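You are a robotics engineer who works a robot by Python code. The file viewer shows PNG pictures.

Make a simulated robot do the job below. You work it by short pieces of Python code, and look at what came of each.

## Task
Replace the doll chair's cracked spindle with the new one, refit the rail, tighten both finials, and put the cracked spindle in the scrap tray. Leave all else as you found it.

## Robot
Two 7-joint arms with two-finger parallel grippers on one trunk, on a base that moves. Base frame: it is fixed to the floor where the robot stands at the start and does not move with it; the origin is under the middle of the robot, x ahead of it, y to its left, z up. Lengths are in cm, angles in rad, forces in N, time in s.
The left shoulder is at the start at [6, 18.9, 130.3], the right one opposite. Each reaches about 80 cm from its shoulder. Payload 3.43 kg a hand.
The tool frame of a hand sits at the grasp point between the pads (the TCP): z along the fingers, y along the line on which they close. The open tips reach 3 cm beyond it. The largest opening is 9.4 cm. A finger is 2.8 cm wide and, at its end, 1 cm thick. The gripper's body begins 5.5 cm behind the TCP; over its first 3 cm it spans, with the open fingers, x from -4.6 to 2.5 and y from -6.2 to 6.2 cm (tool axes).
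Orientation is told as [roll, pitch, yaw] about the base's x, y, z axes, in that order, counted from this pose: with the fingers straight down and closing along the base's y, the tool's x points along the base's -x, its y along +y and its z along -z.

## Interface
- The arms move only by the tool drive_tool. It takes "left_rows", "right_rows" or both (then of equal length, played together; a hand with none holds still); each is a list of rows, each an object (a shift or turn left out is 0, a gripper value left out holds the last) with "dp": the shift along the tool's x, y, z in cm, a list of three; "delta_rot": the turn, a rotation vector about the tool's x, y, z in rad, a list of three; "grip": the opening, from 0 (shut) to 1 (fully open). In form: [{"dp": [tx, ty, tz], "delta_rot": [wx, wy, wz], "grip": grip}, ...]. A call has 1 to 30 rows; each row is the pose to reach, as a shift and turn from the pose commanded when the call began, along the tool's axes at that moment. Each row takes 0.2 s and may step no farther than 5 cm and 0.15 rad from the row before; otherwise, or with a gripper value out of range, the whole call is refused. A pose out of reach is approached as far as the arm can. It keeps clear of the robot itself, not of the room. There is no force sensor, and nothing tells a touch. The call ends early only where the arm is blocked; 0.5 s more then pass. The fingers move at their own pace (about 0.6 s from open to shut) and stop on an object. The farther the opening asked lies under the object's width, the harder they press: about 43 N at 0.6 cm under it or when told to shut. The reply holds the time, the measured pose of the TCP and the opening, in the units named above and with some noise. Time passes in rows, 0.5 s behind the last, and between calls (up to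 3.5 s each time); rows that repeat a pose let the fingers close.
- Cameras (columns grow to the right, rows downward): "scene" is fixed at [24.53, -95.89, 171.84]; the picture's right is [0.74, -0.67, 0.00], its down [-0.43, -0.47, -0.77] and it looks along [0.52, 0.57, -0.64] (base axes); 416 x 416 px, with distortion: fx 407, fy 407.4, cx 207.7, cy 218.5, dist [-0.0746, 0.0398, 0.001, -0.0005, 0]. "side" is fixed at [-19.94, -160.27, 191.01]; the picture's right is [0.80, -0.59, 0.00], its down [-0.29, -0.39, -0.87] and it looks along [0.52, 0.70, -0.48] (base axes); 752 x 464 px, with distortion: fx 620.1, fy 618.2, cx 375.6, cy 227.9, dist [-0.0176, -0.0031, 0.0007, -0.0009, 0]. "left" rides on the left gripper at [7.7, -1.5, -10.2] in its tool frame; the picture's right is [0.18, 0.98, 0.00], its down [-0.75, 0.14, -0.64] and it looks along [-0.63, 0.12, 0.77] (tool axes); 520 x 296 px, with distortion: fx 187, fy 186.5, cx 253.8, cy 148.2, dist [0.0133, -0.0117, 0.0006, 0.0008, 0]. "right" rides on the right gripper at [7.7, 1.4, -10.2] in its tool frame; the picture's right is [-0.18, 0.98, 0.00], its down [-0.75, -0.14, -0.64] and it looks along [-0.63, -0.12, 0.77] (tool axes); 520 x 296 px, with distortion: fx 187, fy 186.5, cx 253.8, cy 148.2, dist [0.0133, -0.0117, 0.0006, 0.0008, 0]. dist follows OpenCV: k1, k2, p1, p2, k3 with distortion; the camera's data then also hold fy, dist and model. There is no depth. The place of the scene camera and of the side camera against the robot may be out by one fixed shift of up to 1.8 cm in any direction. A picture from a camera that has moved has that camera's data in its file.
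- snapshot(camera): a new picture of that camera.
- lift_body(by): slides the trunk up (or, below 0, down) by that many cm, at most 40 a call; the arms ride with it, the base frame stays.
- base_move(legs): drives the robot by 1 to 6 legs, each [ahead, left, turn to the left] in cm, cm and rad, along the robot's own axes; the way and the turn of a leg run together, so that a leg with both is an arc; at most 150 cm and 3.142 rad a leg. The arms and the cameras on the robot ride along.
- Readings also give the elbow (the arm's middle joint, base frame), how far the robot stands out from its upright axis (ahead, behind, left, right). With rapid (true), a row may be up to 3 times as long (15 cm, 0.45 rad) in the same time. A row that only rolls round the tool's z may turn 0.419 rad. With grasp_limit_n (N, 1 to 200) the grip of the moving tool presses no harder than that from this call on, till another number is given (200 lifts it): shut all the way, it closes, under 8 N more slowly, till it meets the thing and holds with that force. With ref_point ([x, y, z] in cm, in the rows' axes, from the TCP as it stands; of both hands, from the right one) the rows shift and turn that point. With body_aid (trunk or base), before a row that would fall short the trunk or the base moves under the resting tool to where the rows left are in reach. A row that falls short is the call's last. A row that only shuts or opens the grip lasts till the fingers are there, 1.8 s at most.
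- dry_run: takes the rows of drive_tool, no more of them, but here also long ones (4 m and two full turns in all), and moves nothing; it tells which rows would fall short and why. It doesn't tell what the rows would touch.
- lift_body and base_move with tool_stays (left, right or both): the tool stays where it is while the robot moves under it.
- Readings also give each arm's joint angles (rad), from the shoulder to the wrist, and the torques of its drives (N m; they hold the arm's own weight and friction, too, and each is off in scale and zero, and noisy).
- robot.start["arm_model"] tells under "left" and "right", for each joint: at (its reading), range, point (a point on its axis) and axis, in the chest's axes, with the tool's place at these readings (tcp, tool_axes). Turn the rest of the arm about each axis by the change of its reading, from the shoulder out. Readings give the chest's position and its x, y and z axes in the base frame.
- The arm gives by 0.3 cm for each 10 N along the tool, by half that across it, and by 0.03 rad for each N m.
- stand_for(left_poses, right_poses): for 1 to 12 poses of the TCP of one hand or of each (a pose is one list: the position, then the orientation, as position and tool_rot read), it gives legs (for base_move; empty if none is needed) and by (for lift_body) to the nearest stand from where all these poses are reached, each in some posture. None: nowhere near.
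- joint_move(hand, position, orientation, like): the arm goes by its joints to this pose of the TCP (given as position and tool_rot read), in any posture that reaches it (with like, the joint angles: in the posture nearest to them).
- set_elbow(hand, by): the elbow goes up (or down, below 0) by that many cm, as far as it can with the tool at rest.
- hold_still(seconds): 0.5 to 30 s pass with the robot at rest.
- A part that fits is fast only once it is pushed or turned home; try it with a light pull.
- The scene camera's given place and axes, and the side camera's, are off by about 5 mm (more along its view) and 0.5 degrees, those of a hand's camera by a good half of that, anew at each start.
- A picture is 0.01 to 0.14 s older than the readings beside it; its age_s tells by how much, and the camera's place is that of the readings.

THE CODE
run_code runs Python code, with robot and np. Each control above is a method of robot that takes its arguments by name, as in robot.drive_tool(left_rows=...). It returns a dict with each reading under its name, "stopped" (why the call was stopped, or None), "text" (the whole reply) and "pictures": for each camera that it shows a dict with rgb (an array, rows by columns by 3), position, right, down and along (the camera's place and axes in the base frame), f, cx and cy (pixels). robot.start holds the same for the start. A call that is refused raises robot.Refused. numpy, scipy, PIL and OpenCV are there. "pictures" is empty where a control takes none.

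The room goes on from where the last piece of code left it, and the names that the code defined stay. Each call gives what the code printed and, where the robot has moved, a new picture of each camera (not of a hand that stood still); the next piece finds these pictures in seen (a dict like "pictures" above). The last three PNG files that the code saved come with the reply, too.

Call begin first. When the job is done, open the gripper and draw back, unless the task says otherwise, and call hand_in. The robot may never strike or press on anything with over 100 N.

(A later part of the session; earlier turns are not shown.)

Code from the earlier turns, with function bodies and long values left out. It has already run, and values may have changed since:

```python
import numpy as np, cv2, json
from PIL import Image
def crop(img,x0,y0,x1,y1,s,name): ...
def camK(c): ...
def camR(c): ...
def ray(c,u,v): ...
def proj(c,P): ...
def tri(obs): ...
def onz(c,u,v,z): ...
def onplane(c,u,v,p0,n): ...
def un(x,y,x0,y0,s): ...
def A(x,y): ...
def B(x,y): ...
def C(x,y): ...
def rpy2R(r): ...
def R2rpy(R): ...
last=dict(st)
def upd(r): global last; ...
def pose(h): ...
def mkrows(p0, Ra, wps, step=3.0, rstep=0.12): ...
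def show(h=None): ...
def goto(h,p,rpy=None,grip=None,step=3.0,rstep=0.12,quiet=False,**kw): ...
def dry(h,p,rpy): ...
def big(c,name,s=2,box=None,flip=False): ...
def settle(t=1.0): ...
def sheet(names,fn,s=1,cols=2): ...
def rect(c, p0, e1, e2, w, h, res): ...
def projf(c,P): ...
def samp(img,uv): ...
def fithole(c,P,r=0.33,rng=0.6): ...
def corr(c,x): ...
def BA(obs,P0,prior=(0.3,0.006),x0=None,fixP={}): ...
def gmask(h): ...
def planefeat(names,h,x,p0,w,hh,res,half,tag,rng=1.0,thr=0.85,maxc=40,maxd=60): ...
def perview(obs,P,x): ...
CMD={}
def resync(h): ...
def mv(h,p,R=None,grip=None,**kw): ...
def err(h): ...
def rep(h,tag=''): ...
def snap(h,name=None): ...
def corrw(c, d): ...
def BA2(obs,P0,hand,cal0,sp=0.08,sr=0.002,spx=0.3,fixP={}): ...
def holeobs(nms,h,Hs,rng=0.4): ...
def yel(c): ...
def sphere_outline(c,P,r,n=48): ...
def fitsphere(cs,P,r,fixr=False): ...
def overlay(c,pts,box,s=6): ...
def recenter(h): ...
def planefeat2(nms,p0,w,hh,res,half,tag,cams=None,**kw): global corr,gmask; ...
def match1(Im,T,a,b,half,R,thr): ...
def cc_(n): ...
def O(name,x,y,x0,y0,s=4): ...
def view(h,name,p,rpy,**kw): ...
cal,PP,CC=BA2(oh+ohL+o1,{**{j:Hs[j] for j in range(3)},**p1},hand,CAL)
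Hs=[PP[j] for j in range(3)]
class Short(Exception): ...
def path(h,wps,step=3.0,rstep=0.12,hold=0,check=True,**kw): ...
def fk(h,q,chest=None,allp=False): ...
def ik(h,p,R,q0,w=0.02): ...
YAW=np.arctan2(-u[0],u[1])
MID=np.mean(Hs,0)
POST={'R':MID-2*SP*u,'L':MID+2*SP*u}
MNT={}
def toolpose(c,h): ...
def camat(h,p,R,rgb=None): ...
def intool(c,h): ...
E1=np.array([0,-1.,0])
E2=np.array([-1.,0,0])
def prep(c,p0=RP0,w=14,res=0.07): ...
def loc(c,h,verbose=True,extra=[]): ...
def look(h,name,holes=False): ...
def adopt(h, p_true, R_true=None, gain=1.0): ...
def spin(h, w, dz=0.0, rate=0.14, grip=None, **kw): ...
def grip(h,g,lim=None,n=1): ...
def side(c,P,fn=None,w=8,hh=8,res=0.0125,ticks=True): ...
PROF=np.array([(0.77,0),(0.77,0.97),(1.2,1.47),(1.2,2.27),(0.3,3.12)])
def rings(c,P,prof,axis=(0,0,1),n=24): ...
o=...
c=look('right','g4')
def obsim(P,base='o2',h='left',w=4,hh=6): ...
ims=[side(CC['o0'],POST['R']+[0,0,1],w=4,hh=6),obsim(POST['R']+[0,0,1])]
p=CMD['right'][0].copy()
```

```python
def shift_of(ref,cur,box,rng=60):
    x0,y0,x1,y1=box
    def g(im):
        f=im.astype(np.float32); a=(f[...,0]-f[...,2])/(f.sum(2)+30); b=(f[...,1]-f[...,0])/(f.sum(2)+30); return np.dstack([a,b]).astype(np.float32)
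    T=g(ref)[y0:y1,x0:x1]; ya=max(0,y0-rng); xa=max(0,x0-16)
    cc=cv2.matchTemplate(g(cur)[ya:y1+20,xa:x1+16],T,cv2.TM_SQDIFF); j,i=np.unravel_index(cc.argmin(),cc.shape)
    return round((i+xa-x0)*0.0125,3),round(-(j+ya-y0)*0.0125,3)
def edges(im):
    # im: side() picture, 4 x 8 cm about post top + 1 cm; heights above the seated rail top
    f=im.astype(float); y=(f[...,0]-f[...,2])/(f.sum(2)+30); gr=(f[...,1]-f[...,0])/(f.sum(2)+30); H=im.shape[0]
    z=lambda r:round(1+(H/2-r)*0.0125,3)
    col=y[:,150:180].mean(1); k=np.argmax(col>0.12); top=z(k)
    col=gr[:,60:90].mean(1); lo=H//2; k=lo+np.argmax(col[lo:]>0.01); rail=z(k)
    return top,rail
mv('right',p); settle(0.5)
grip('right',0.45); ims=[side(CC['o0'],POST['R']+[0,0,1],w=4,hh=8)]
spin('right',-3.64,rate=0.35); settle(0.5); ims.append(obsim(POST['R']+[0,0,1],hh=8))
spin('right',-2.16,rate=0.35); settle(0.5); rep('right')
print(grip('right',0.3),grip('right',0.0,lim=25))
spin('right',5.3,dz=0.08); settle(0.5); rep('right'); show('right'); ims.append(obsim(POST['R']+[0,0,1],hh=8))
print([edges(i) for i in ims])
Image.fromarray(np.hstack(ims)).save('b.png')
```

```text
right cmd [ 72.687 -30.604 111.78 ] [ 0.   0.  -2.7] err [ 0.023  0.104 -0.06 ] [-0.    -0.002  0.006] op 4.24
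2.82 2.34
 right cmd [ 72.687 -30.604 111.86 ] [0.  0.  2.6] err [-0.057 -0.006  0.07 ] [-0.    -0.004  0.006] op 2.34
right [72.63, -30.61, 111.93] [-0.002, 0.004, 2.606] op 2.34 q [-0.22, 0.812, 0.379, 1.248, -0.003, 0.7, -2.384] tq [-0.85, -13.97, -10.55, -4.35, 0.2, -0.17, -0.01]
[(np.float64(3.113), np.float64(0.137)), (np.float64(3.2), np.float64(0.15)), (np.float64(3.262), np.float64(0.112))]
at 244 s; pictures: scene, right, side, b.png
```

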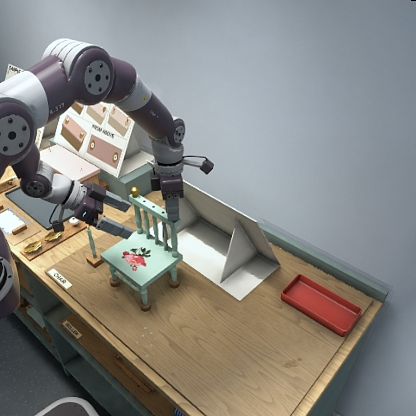

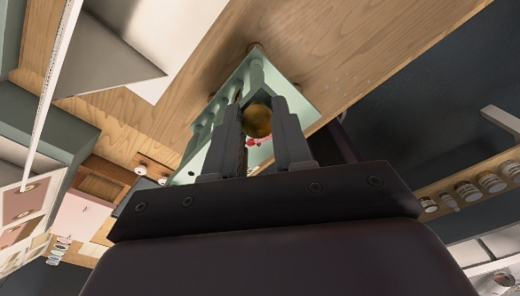

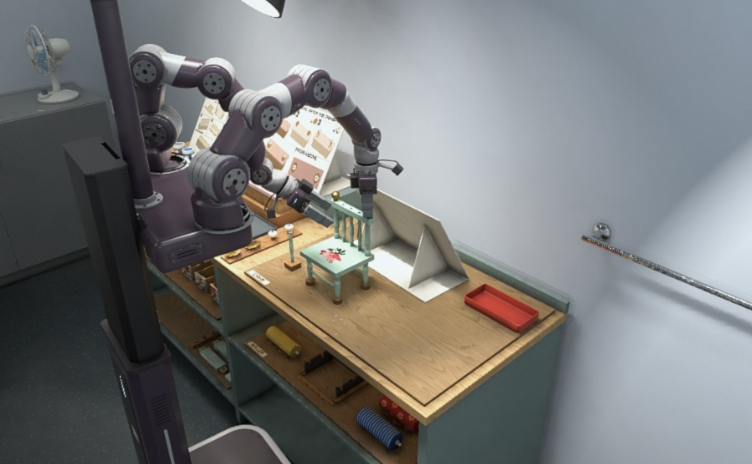

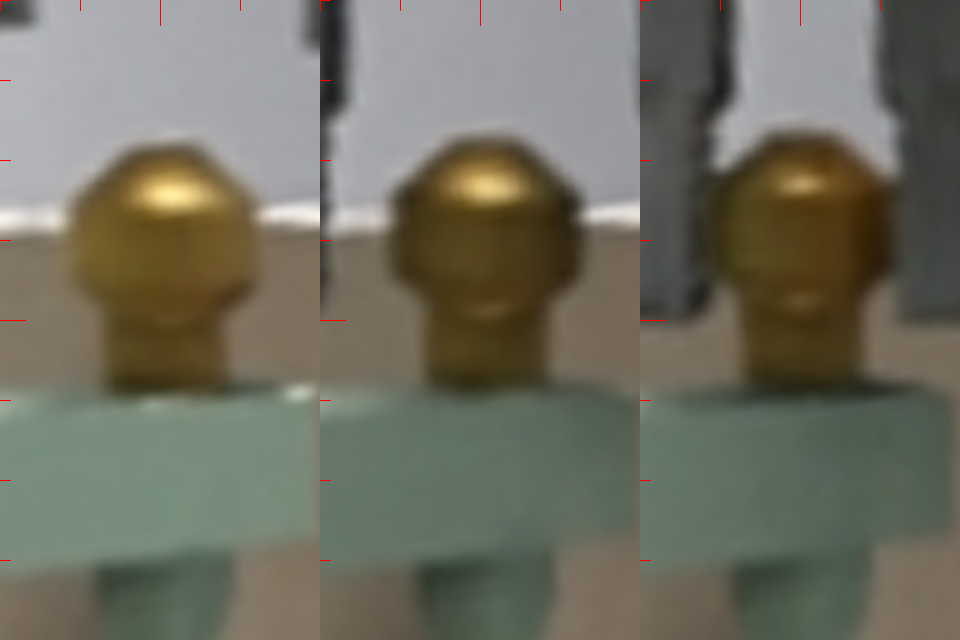

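```python
def pulltest(h,P,base,oh_,d=0.25):
    a=obsim(P+[0,0,1],base,oh_,hh=8); p=CMD[h][0].copy(); t0=np.array(last[h+'_joint torques'])
    mv(h,p+[0,0,d]); settle(0.5); b=obsim(P+[0,0,1],base,oh_,hh=8); t1=np.array(last[h+'_joint torques'])
    mv(h,p); ea,eb=edges(a),edges(b)
    print('pull: top %.3f->%.3f rail %.3f->%.3f'%(ea[0],eb[0],ea[1],eb[1]),'dtq',(t1-t0)[1:4])
    return (eb[0]-ea[0])-(eb[1]-ea[1]),a,b
TURN={'R':11.1,'L':0}
d,a,b=pulltest('right',POST['R'],'o2','left'); ims=[a,b]
if d<0.08:
    grip('right',0.45); spin('right',-5.3,rate=0.35); settle(0.5)
    print(grip('right',0.3),grip('right',0.0,lim=25))
    spin('right',5.3,dz=0.075); settle(0.5); TURN['R']+=5.3; rep('right')
    d,a,b=pulltest('right',POST['R'],'o2','left'); ims+=[a,b]
Image.fromarray(np.hstack(ims)).save('b.png'); print(d,TURN)
```

```text
pull: top 3.262->3.350 rail 0.112->0.200 dtq [-2.16 -1.79 -1.08]
3.04 2.36
 right cmd [ 72.687 -30.604 111.935] [0.  0.  2.6] err [0.043 0.024 0.135] [ 0.003 -0.002 -0.002] op 2.35
pull: top 3.350->3.425 rail 0.112->0.175 dtq [-2.08 -2.36 -1.73]
0.011999999999999747 {'R': 16.4, 'L': 0}
at 263 s; pictures: scene, side, b.png
```

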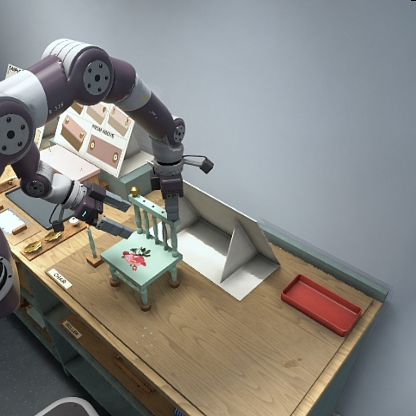

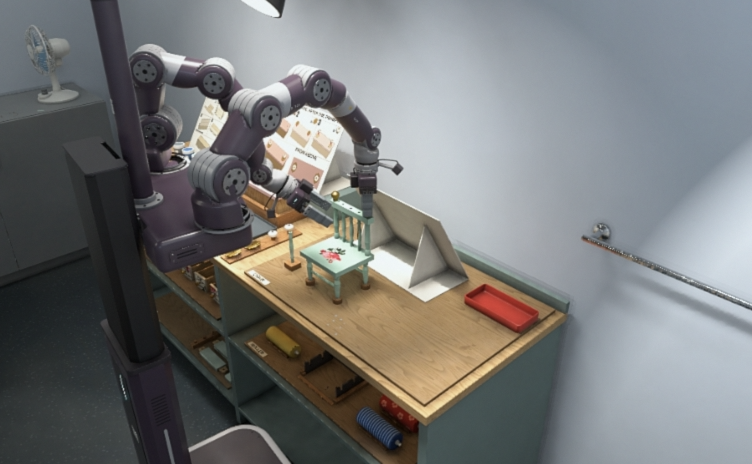

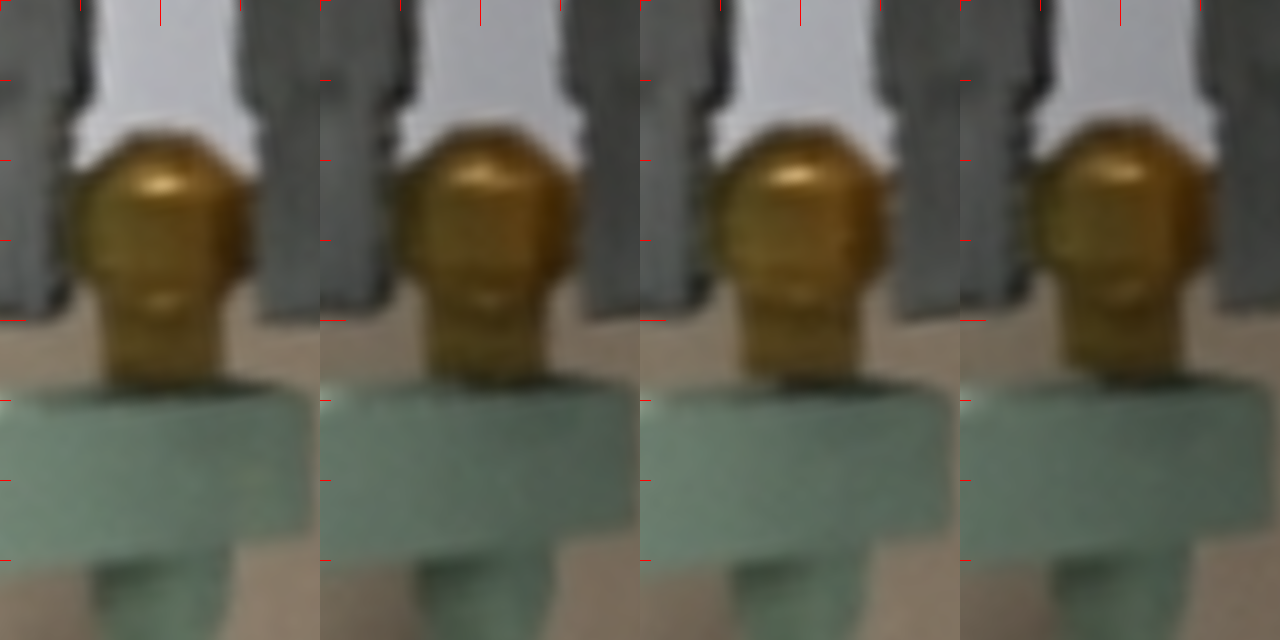

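```python
ims=[]
for k in range(3):
    grip('right',0.45); spin('right',-5.3,rate=0.35); settle(0.5)
    print(grip('right',0.3),grip('right',0.0,lim=25))
    spin('right',5.3,dz=0.08); settle(0.5); TURN['R']+=5.3; rep('right')
    d,a,b=pulltest('right',POST['R'],'o2','left'); ims=(ims+[a,b])[-4:]
    if d>0.07: break
Image.fromarray(np.hstack(ims)).save('b.png'); print(d,TURN)
```

```text
3.06 2.35
 right cmd [ 72.687 -30.604 112.015] [0.  0.  2.6] err [0.013 0.074 0.095] [ 0.002 -0.002 -0.002] op 2.35
pull: top 3.425->3.625 rail 0.125->0.112 dtq [-0.15 -0.05 -0.01]
0.2130000000000002 {'R': 21.7, 'L': 0}
at 280 s; pictures: scene, side, b.png
```

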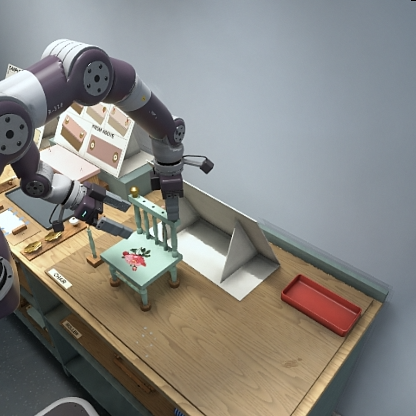

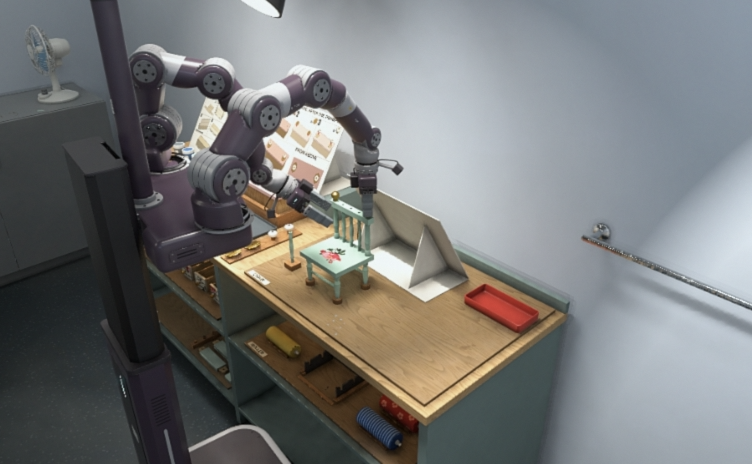

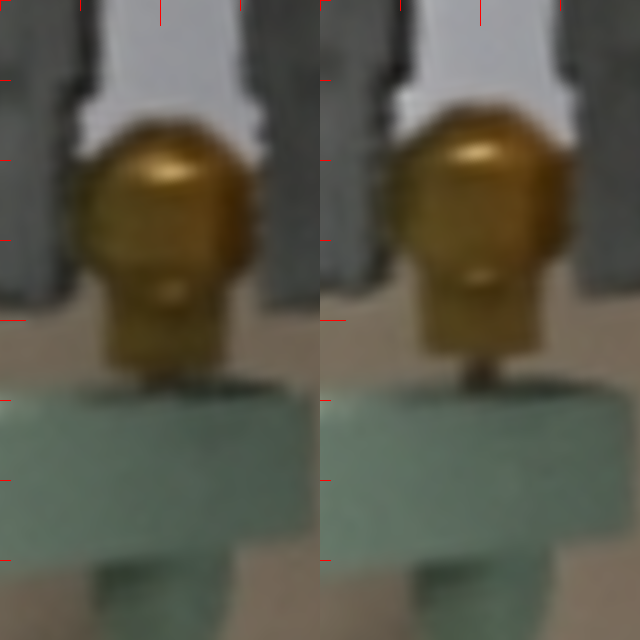

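```python
p=CMD['right'][0].copy(); print(p); ims=[]
mv('right',p+[0,0,0.6],step=0.3); settle(0.5); ims.append(obsim(POST['R']+[0,0,2],hh=8)); show('right')
mv('right',p+[0,0,2.5],step=0.5); settle(0.5); ims.append(obsim(POST['R']+[0,0,2],hh=8)); show('right')
c=look('right','g5')
Image.fromarray(np.hstack(ims)).save('b.png')
Image.fromarray(overlay(intool(c,'right'),rings(MNT['right'],[0,0,3.75],PROF[2:],axis=(0,0,-1)),(190,60,330,180),6)).save('a.png')
```

```text
[ 72.687 -30.604 112.015]
right [72.81, -30.63, 112.83] [-0.003, 0.001, 2.598] op 2.35 q [-0.22, 0.775, 0.419, 1.223, 0.0, 0.719, -2.381] tq [-0.38, -13.78, -10.27, -4.03, 0.0, -0.02, -0.02]
right [72.68, -30.55, 114.61] [-0.003, 0.001, 2.598] op 2.35 q [-0.22, 0.738, 0.407, 1.239, 0.0, 0.752, -2.379] tq [-0.41, -13.97, -10.19, -3.93, 0.01, -0.06, -0.02]
loc: few points 0
g5 vis tool [ 72.672 -30.556 114.541] [0.    0.002 2.599] | cmd [ 72.687 -30.604 114.515] | read [72.68, -30.55, 114.61] op 2.35
at 283 s; pictures: scene, right, side, b.png, a.png
```

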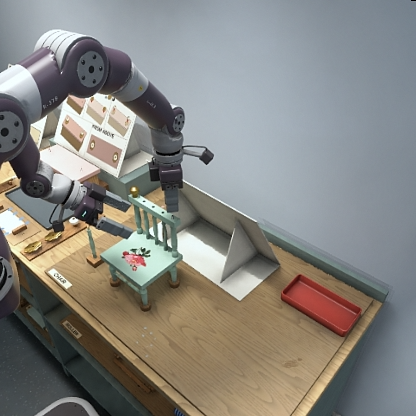

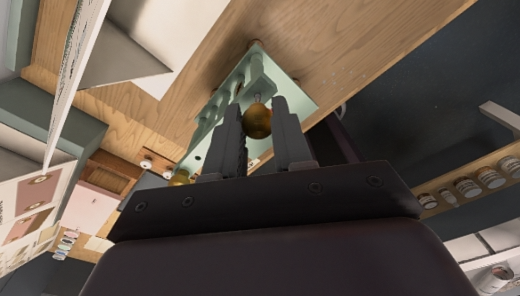

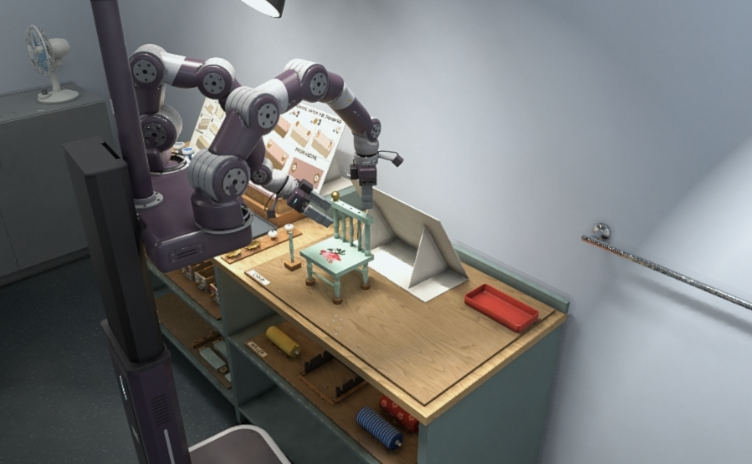

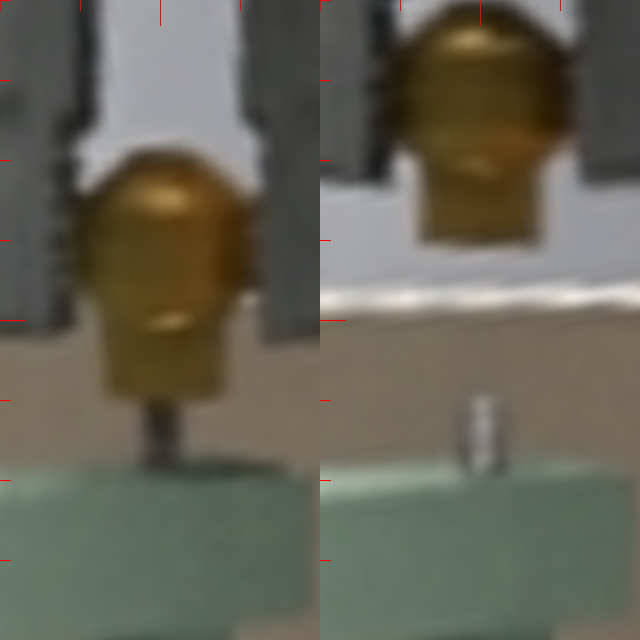

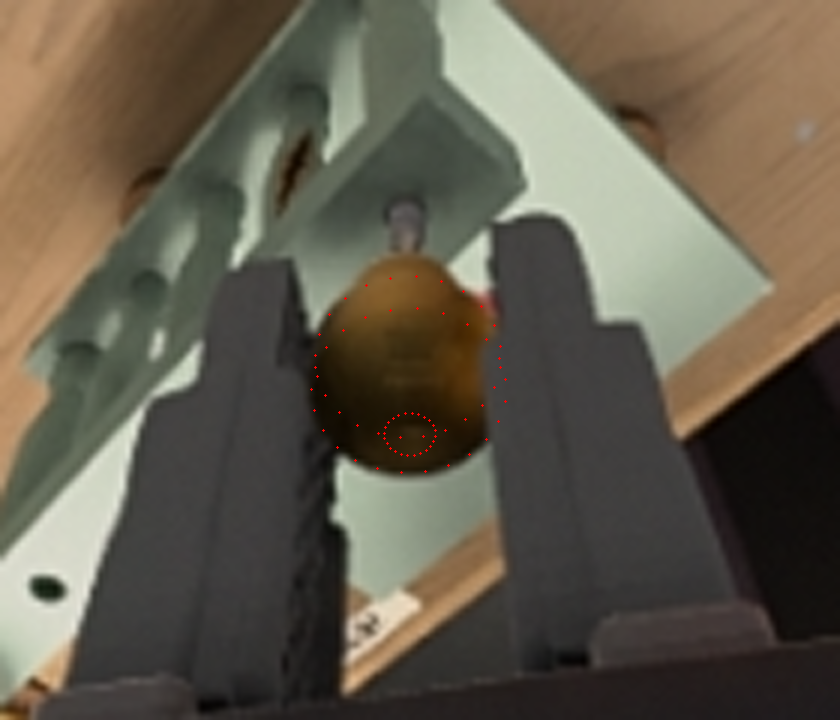

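```python
print('block bottom corner',tri([O('n0',457,147,130,0),O('n1',454,96,130,0)]),tri([O('n0',559,155,130,0),O('n1',603,114,130,0)]))
print('tip',tri([O('n0',506,339,130,0),O('n1',461,645,130,0)]),'base',tri([O('n0',503,216,130,0),O('n1',515,218,130,0)]))
mv('right',CMD['right'][0]+[0,0,3]); spin('right',-2.6,rate=0.25)
mv('right',[66,-46,116],[0,0,0]); 
view('right','b0',[66,-48,100],[0,0,0])
view('right','b1',[60,-48,94],[0,0,0])
view('right','b2',[66,-46,92],[0,0,0])
def planez(ns,p0,w,zs):
    out=[]
    for z in zs:
        I=[]
        for n in ns:
            g=np.log(cv2.cvtColor(rect(cc_(n),[p0[0],p0[1],z],E1,E2,w[0],w[1],0.08),cv2.COLOR_RGB2GRAY).astype(np.float32)+20); g=cv2.GaussianBlur(g,(0,0),1)-cv2.GaussianBlur(g,(0,0),6); I.append((g-g.mean())/g.std())
        out.append(np.mean([np.mean(I[i]*I[j]) for i in range(len(I)) for j in range(i)]))
    return zs[int(np.argmax(out))],max(out)
zs=np.arange(82,84.5,0.05)
for pr in(['b0','b2'],['b0','b1'],['b1','b2']): print(pr,planez(pr,[62,-55],(5,5),zs),planez(pr,[62,-40],(4,4),zs))
sheet(['b0','b1','b2'],'a.png')
```

```text
block bottom corner (array([58.523, -8.737, 82.969]), [0.03, 0.03]) (array([58.092, -4.736, 82.918]), [0.0, 0.0])
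tip (array([60.151, -6.566, 97.523]), [0.01, 0.01]) base (array([60.169, -6.581, 84.97 ]), [0.01, 0.01])
b0 right cmd [ 66. -48. 100.] [0. 0. 0.] err [0.06 0.04 0.02] [ 0.003 -0.005  0.003] op 2.35
b1 right cmd [ 60. -48.  94.] [ 0.  0. -0.] err [ 0.04  0.13 -0.21] [ 0.002 -0.005  0.004] op 2.35
b2 right cmd [ 66. -46.  92.] [0. 0. 0.] err [0.17 0.18 0.07] [ 0.002 -0.005  0.004] op 2.35
['b0', 'b2'] (np.float64(83.24999999999993), np.float32(0.93291426)) (np.float64(84.44999999999986), np.float32(0.03373856))
['b0', 'b1'] (np.float64(82.99999999999994), np.float32(0.52454805)) (np.float64(83.59999999999991), np.float32(0.047621273))
['b1', 'b2'] (np.float64(83.14999999999993), np.float32(0.5447452)) (np.float64(82.99999999999994), np.float32(0.1502409))
at 295 s; pictures: scene, right, side, a.png
```

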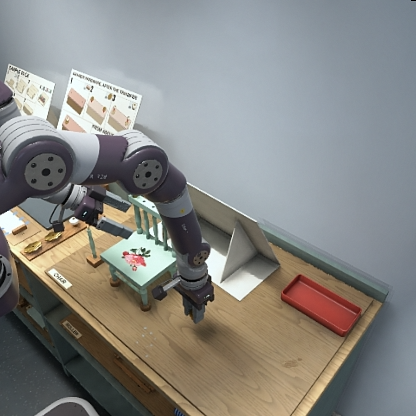

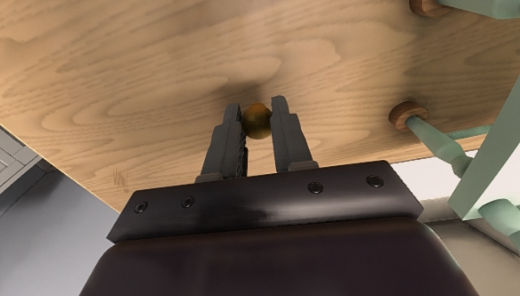

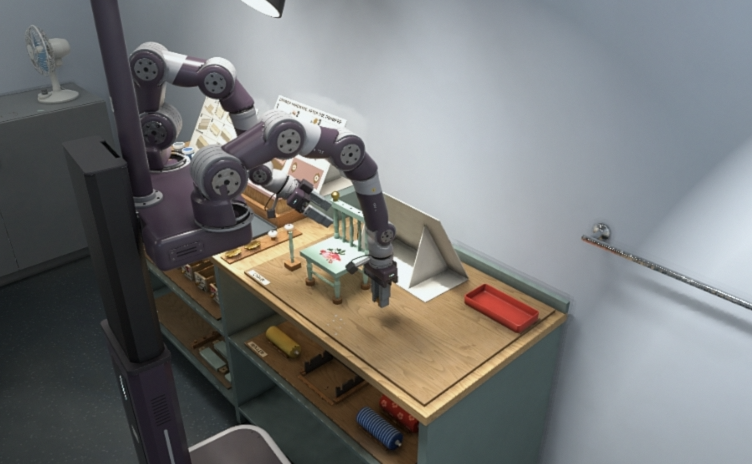

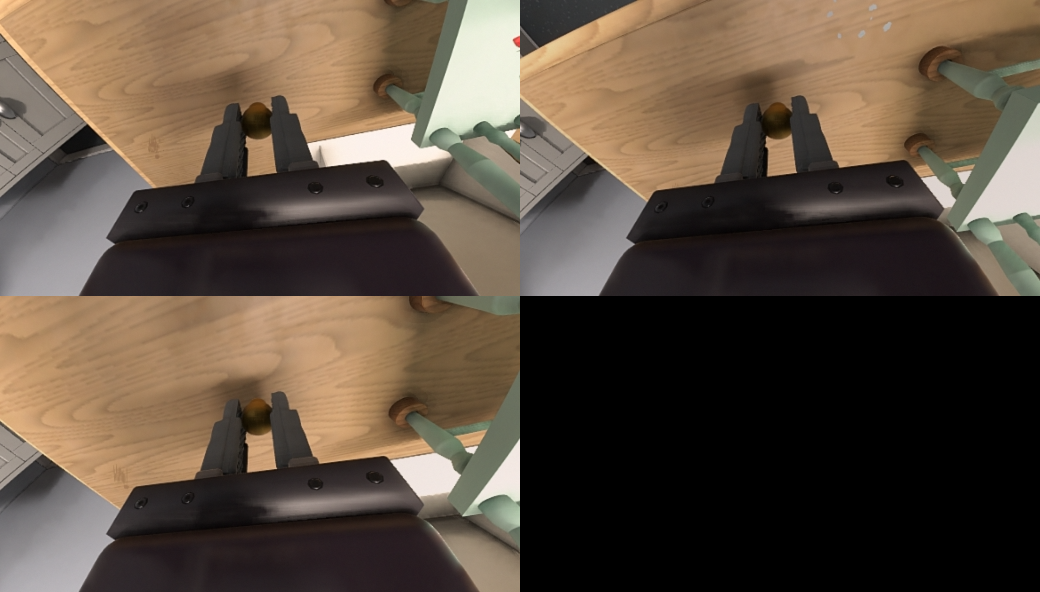

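```python
ZB=83.08
def probe(h,p,dz,n,thr=1.5,verbose=True):
    # step along z; stop when shoulder torque shows a load
    base=None;p=np.array(p,float)
    for i in range(n):
        mv(h,p+[0,0,dz*i]); settle(0.5); t=np.array(last[h+'_joint torques']); s=t[1]+t[2]+t[3]
        if verbose: print('z %.2f read %.2f'%(CMD[h][0][2],last[h+'_position'][2]),t[1:4],'sum %.2f'%s,last[h+'_opening'])
        if base is None or i==1: base=s
        elif (s-base)*(-np.sign(dz))>thr: return True
    return False
mv('right',[66,-46,88],step=1.5)
print(probe('right',[66,-46,87.45],-0.15,7,thr=2.0))
```

```text
z 87.45 read 87.60 [-13.2   -7.73  -2.12] sum -23.05 2.35
z 87.30 read 87.32 [-13.38  -7.64  -2.01] sum -23.03 2.35
z 87.15 read 87.36 [-13.37  -7.58  -2.08] sum -23.03 2.35
z 87.00 read 86.97 [-13.49  -7.59  -2.03] sum -23.11 2.35
z 86.85 read 87.00 [-12.7   -7.6   -2.53] sum -22.83 2.35
z 86.70 read 87.00 [-11.88  -6.73  -2.01] sum -20.62 2.35
True
at 302 s; pictures: scene, right, side
```

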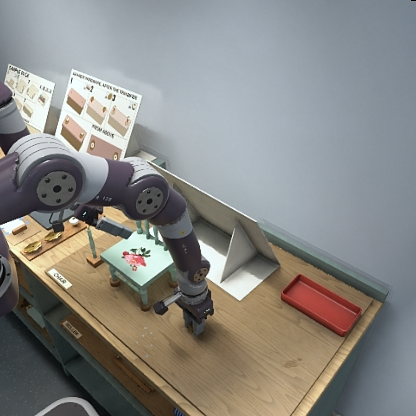

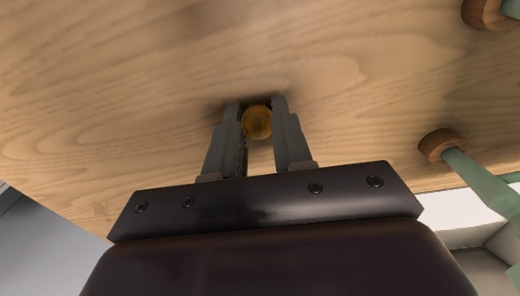

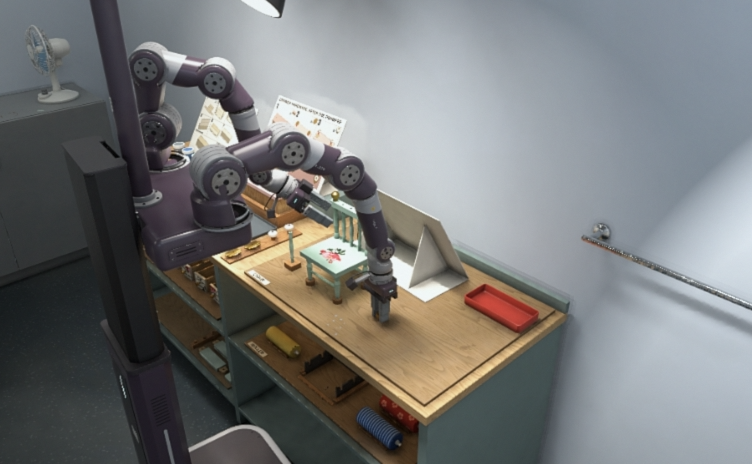

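```python
mv('right',[66,-46,86.8]); grip('right',0.32); grip('right',0.55); mv('right',[66,-46,92],step=1.5); settle(0.5); c=look('right','b3')
PARK={'R':np.array([66,-46,86.8])}
big(c,'a.png',4,(170,20,350,170))
mv('right',[66,-46,118])
mv('left',[58.7,-12.6,111],[0,-0.9,-0.286]); settle(); show('left'); o=look('left','o3')
mv('right',POST['L']+[0,0,9],[0,0,YAW]); mv('right',POST['L']+[0,0,7.5],[0,0,YAW]); settle(); c=look('right','g6',True)
side(CC['o3'],POST['L']+[0,0,1],'b.png',w=4,hh=8); print(edges(side(CC['o3'],POST['L']+[0,0,1],w=4,hh=8)))
```

```text
loc: few points 0
b3 vis tool [ 66.082 -45.797  92.059] [ 0.002 -0.005  0.003] | cmd [ 66. -46.  92.] | read [65.99, -45.94, 91.99] op 5.13
left [58.63, -12.77, 111.01] [0.001, -0.9, -0.29] op 9.38 q [-0.276, 0.028, 1.546, 1.644, -0.012, -0.977, -0.002] tq [-0.45, -7.5, -7.16, -1.09, 0.08, -0.87, 0.1]
loc: few points 3
o3 vis tool [ 58.565 -12.663 110.957] [-0.    -0.9   -0.289] | cmd [ 58.7 -12.6 111. ] | read [58.63, -12.77, 111.01] op 9.38
loc n 20 shift [-0.031  0.04   0.041] rot [-0.     0.001 -0.001] med px 0.05010475477851628
g6 vis tool [ 71.229 -16.229 115.546] [ 0.003 -0.007  0.102] | cmd [ 71.189 -16.267 115.48 ] | read [71.17, -16.2, 115.62] op 5.13
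(np.float64(2.988), np.float64(0.0))
at 315 s; pictures: scene, right, left, side, a.png, b.png
```

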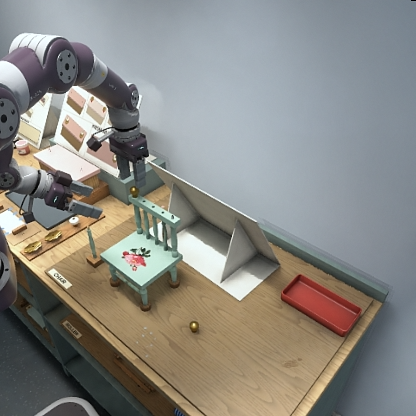

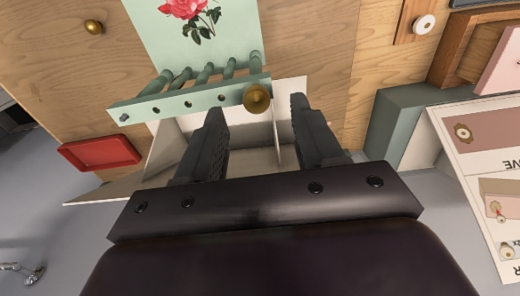

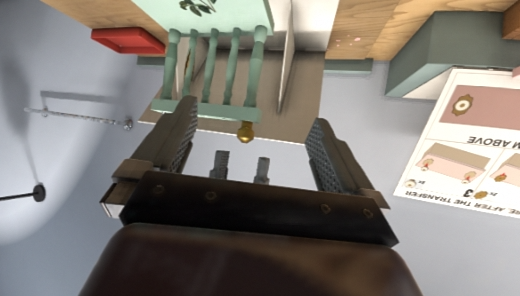

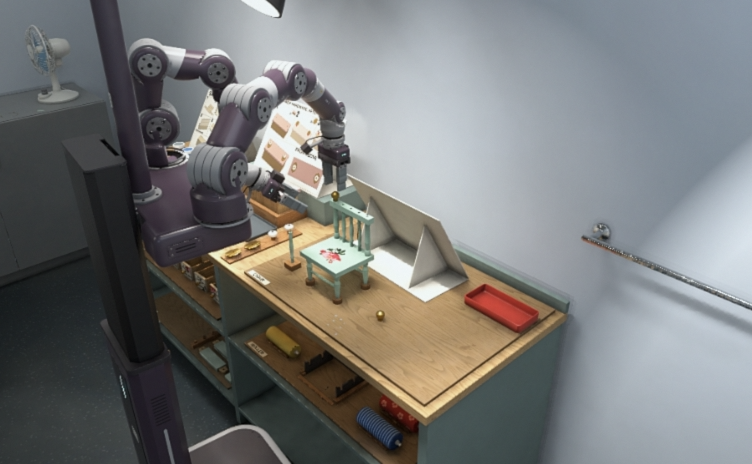

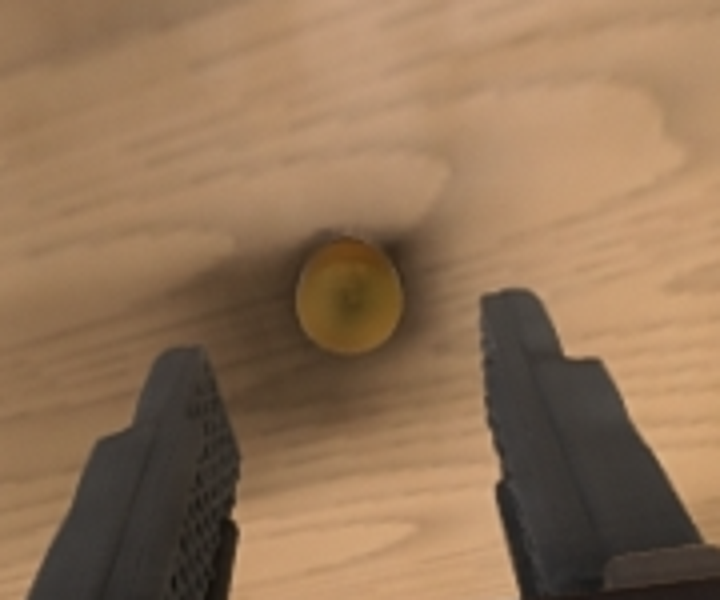

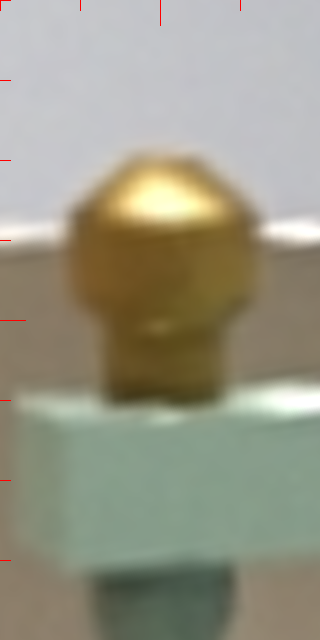

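```python
adopt('right',*toolpose(CC['g6'],'right'),gain=0.5)
mv('right',POST['L']+[0,0,7.0],[0,0,YAW])
spin('right',-2.45-YAW,rate=0.3)
mv('right',POST['L']+[0,0,3.7],step=1.0); settle()
tq=[]
for w in (0.02,0.02,0.02): spin('right',w); tq.append(last['right_joint torques'][6])
print('free',tq); c=look('right','g7')
print(grip('right',0.33),grip('right',0.0,lim=25)); settle(0.5); tq=[last['right_joint torques'][6]]
ws=[0.02]*3+[0.05]*2+[0.1]*8
for w in ws: spin('right',w); tq.append(last['right_joint torques'][6])
print(list(zip(np.round(np.r_[0,np.cumsum(ws)],2),tq)))
rest=2.855-R2rpy(CMD['right'][1])[2]; spin('right',rest,dz=0.08); settle(0.5); TURN['L']=rest+sum(ws); rep('right')
ims=[obsim(POST['L']+[0,0,1],'o3',hh=8)]
for k in range(2):
    grip('right',0.45); spin('right',-5.28,rate=0.35); settle(0.5)
    print(grip('right',0.3),grip('right',0.0,lim=25))
    spin('right',5.28,dz=0.08); settle(0.5); TURN['L']+=5.28; rep('right'); ims.append(obsim(POST['L']+[0,0,1],'o3',hh=8))
print([edges(i) for i in ims],TURN)
Image.fromarray(np.hstack(ims)).save('b.png')
```

```text
free [-0.04, -0.04, -0.04]
loc: few points 3
g7 vis tool [ 71.151 -16.303 111.793] [ 0.006 -0.001 -2.393] | cmd [ 71.189 -16.267 111.68 ] | read [71.09, -16.25, 111.77] op 5.13
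3.07 2.32
[(np.float64(0.0), -0.06), (np.float64(0.02), -0.13), (np.float64(0.04), -0.1), (np.float64(0.06), -0.13), (np.float64(0.11), -0.08), (np.float64(0.16), -0.04), (np.float64(0.26), -0.06), (np.float64(0.36), -0.1), (np.float64(0.46), -0.05), (np.float64(0.56), -0.05), (np.float64(0.66), -0.11), (np.float64(0.76), -0.04), (np.float64(0.86), -0.06), (np.float64(0.96), -0.06)]
 right cmd [ 71.189 -16.267 111.76 ] [0.    0.    2.855] err [-0.079 -0.063  0.14 ] [-0.001 -0.004  0.007] op 2.35
3.06 2.35
 right cmd [ 71.189 -16.267 111.84 ] [0.    0.    2.855] err [ 0.111 -0.073  0.02 ] [0.001 0.003 0.006] op 2.34
3.04 2.31
 right cmd [ 71.189 -16.267 111.92 ] [0.    0.    2.855] err [-0.059 -0.003  0.1  ] [ 0.004 -0.001  0.005] op 2.32
[(np.float64(3.05), np.float64(-0.088)), (np.float64(3.088), np.float64(-0.1)), (np.float64(3.175), np.float64(-0.113))] {'R': 21.7, 'L': np.float64(15.805000000000003)}
at 371 s; pictures: scene, right, side, b.png
```

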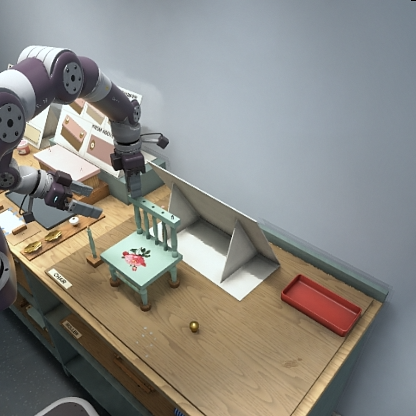

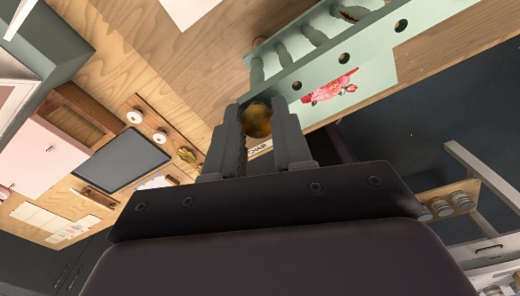

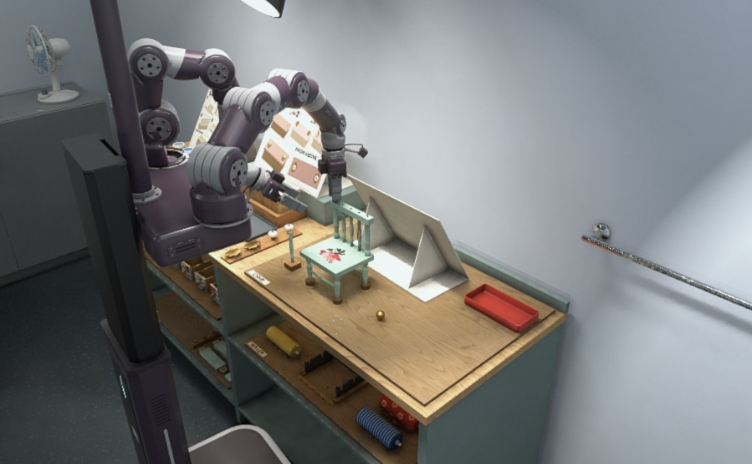

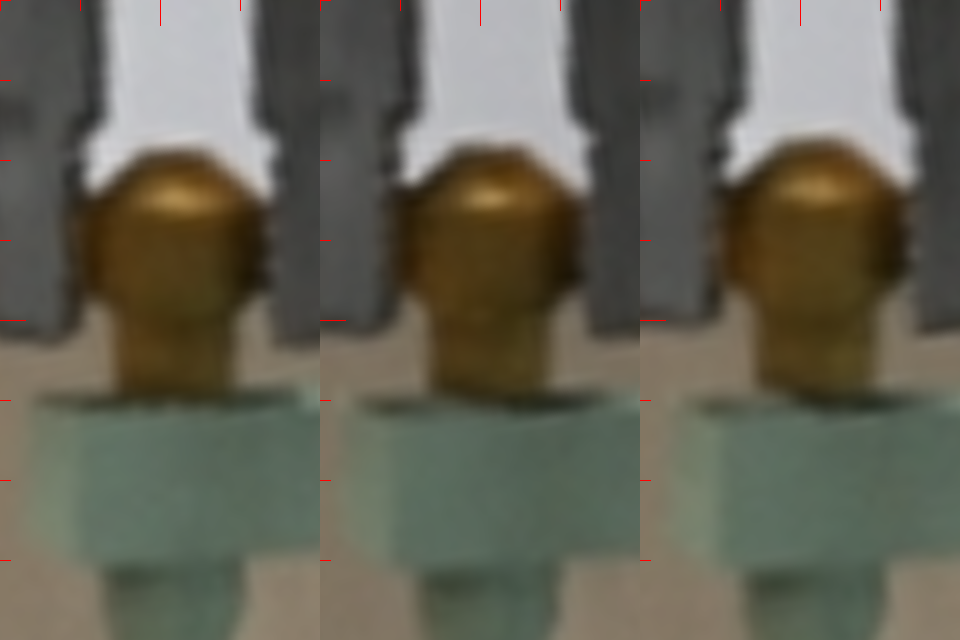

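```python
grip('right',0.45); spin('right',-5.28,rate=0.35); settle(0.5)
print(grip('right',0.3),grip('right',0.0,lim=25))
spin('right',5.28,dz=0.08); settle(0.5); TURN['L']+=5.28; rep('right')
d,a,b=pulltest('right',POST['L'],'o3','left'); print(d,TURN)
Image.fromarray(np.hstack([a,b])).save('b.png')
```

```text
3.05 2.34
 right cmd [ 71.189 -16.267 112.   ] [0.    0.    2.855] err [-0.129  0.057 -0.05 ] [-0.001 -0.001  0.002] op 2.33
pull: top 3.250->3.438 rail -0.088->-0.100 dtq [-0.02  0.04  0.2 ]
0.20000000000000018 {'R': 21.7, 'L': np.float64(21.085000000000004)}
at 388 s; pictures: scene, side, b.png
```

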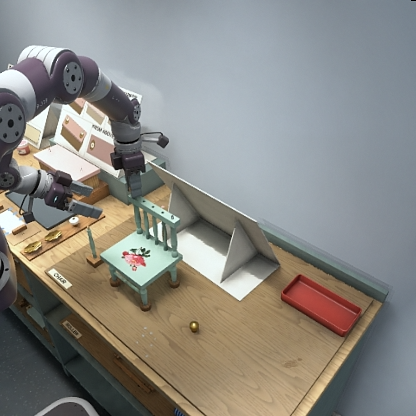

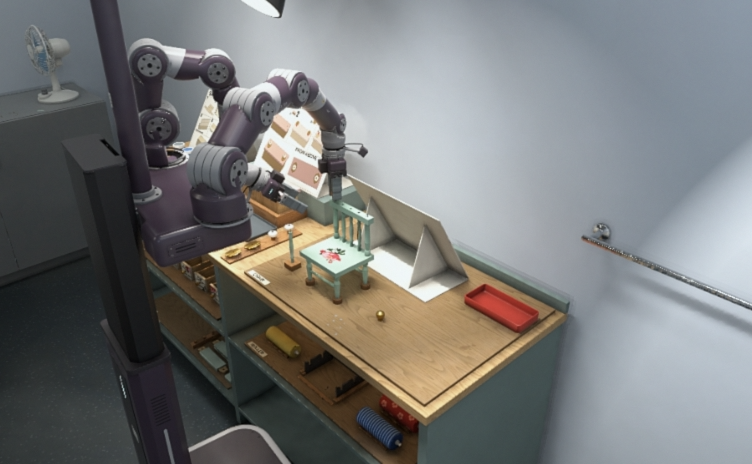

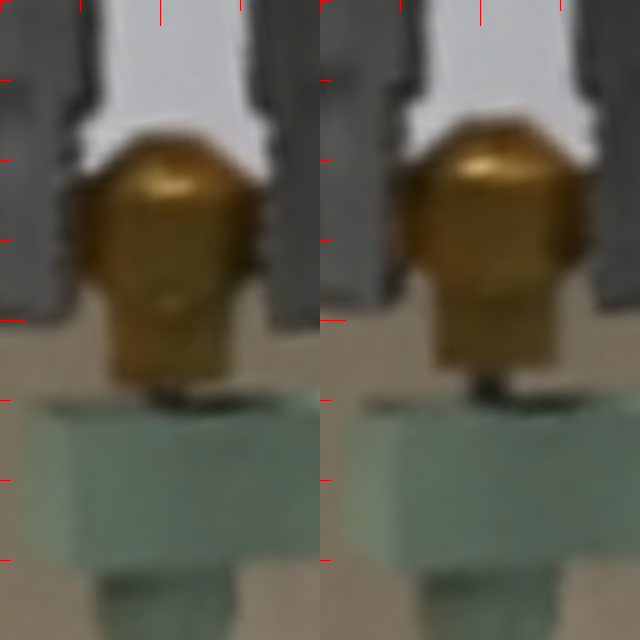

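```python
p=CMD['right'][0].copy()
mv('right',p+[0,0,1.2],step=0.3); mv('right',p+[0,0,3],step=0.6); settle(0.5)
a=obsim(POST['L']+[0,0,2],'o3',hh=8); Image.fromarray(a).save('b.png')
mv('right',p+[0,0,6]); spin('right',-2.855,rate=0.25)
mv('right',[66,-46,118],[0,0,0]); mv('right',[59,-48,100]); mv('right',[59,-48,88.5],step=2)
print(probe('right',[59,-48,87.3],-0.15,6,thr=1.8))
```

```text
z 87.30 read 87.35 [-11.93  -6.5   -1.04] sum -19.47 2.33
z 87.15 read 87.20 [-12.03  -6.35  -0.93] sum -19.31 2.33
z 87.00 read 86.93 [-12.04  -6.29  -0.93] sum -19.26 2.33
z 86.85 read 87.01 [-12.04  -6.29  -0.9 ] sum -19.23 2.33
z 86.70 read 87.00 [-10.11  -5.15  -0.68] sum -15.94 2.33
True
at 406 s; pictures: scene, right, side, b.png
```

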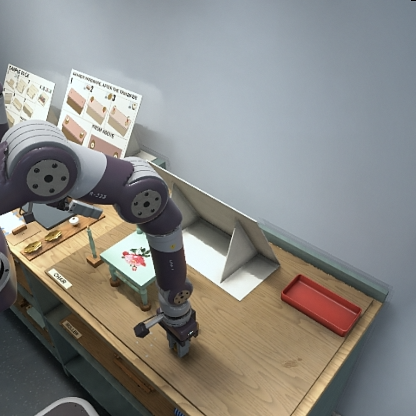

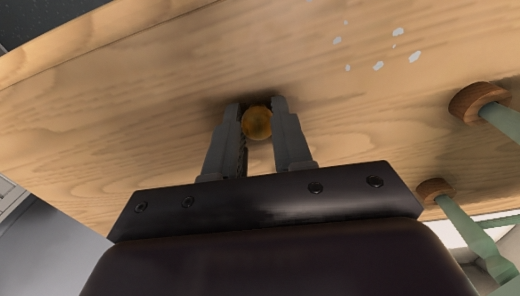

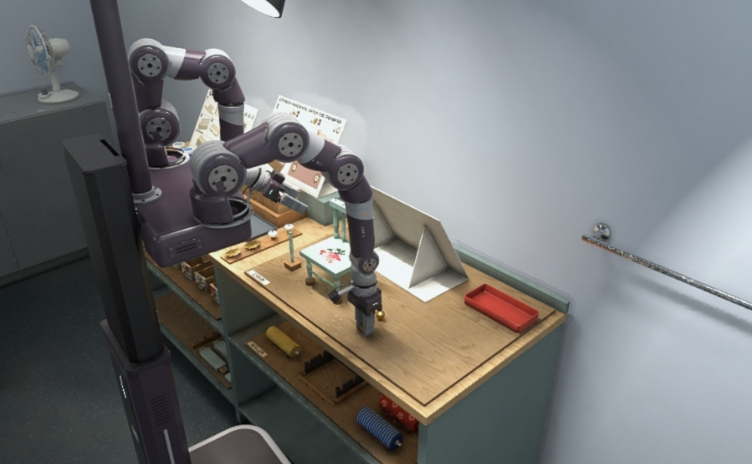

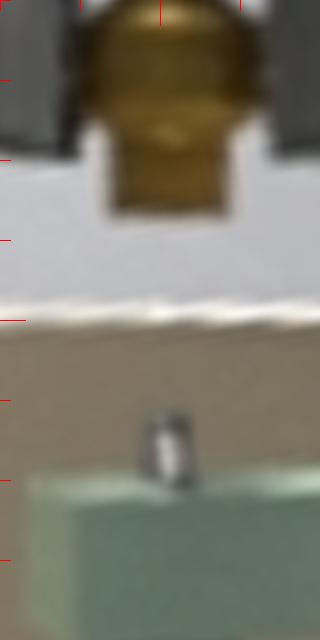

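```python
mv('right',[59,-48,86.8]); grip('right',0.32); grip('right',0.55); mv('right',[59,-48,92],step=1.5); settle(0.5); c=look('right','b4')
PARK['L']=np.array([59,-48,86.8]); big(c,'a.png',4,(170,20,350,170))
mv('right',[62,-46,118])
mv('left',[58.8,-17.6,108.5],[0,-0.85,-0.42]); settle(); show('left'); o=look('left','o4')
mv('right',MID+[0,-3,9],[0,0,0.8]); mv('right',MID+[0,0,6],[0,0,YAW+np.pi/2]); settle(); c=look('right','g8')
for j,H in enumerate(Hs): print(j,fithole(c,H,rng=0.35)[0]-H)
big(o,'b.png',4,(140,20,380,190),flip=True)
Image.fromarray(rect(c,MID,E1,E2,22,6,0.02)).save('c.png')
```

```text
loc: few points 0
b4 vis tool [ 59.003 -48.169  91.99 ] [0.002 0.002 0.006] | cmd [ 59. -48.  92.] | read [58.92, -48.1, 91.9] op 5.15
left [58.84, -17.75, 108.39] [0.002, -0.848, -0.423] op 9.38 q [-0.414, 0.204, 1.433, 1.571, -0.007, -0.916, -0.002] tq [-0.45, -9.11, -6.73, -1.4, 0.04, -0.81, 0.07]
loc n 22 shift [ 0.081 -0.007  0.026] rot [-0.    -0.001 -0.   ] med px 0.04041590598956191
o4 vis tool [ 58.874 -17.748 108.4  ] [-0.001 -0.847 -0.421] | cmd [ 58.8 -17.6 108.5] | read [58.84, -17.75, 108.39] op 9.38
loc n 31 shift [-0.023  0.021 -0.092] rot [ 0.     0.    -0.001] med px 0.04379852066858093
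g8 vis tool [ 72.011 -23.405 113.987] [0.003 0.004 1.677] | cmd [ 71.938 -23.436 113.98 ] | read [71.9, -23.36, 113.98] op 5.15
0 [-0.01 -0.03  0.  ]
1 [-0.01 -0.03  0.  ]
2 [ 0.   -0.04  0.  ]
at 420 s; pictures: scene, right, left, side, a.png, b.png, c.png
```

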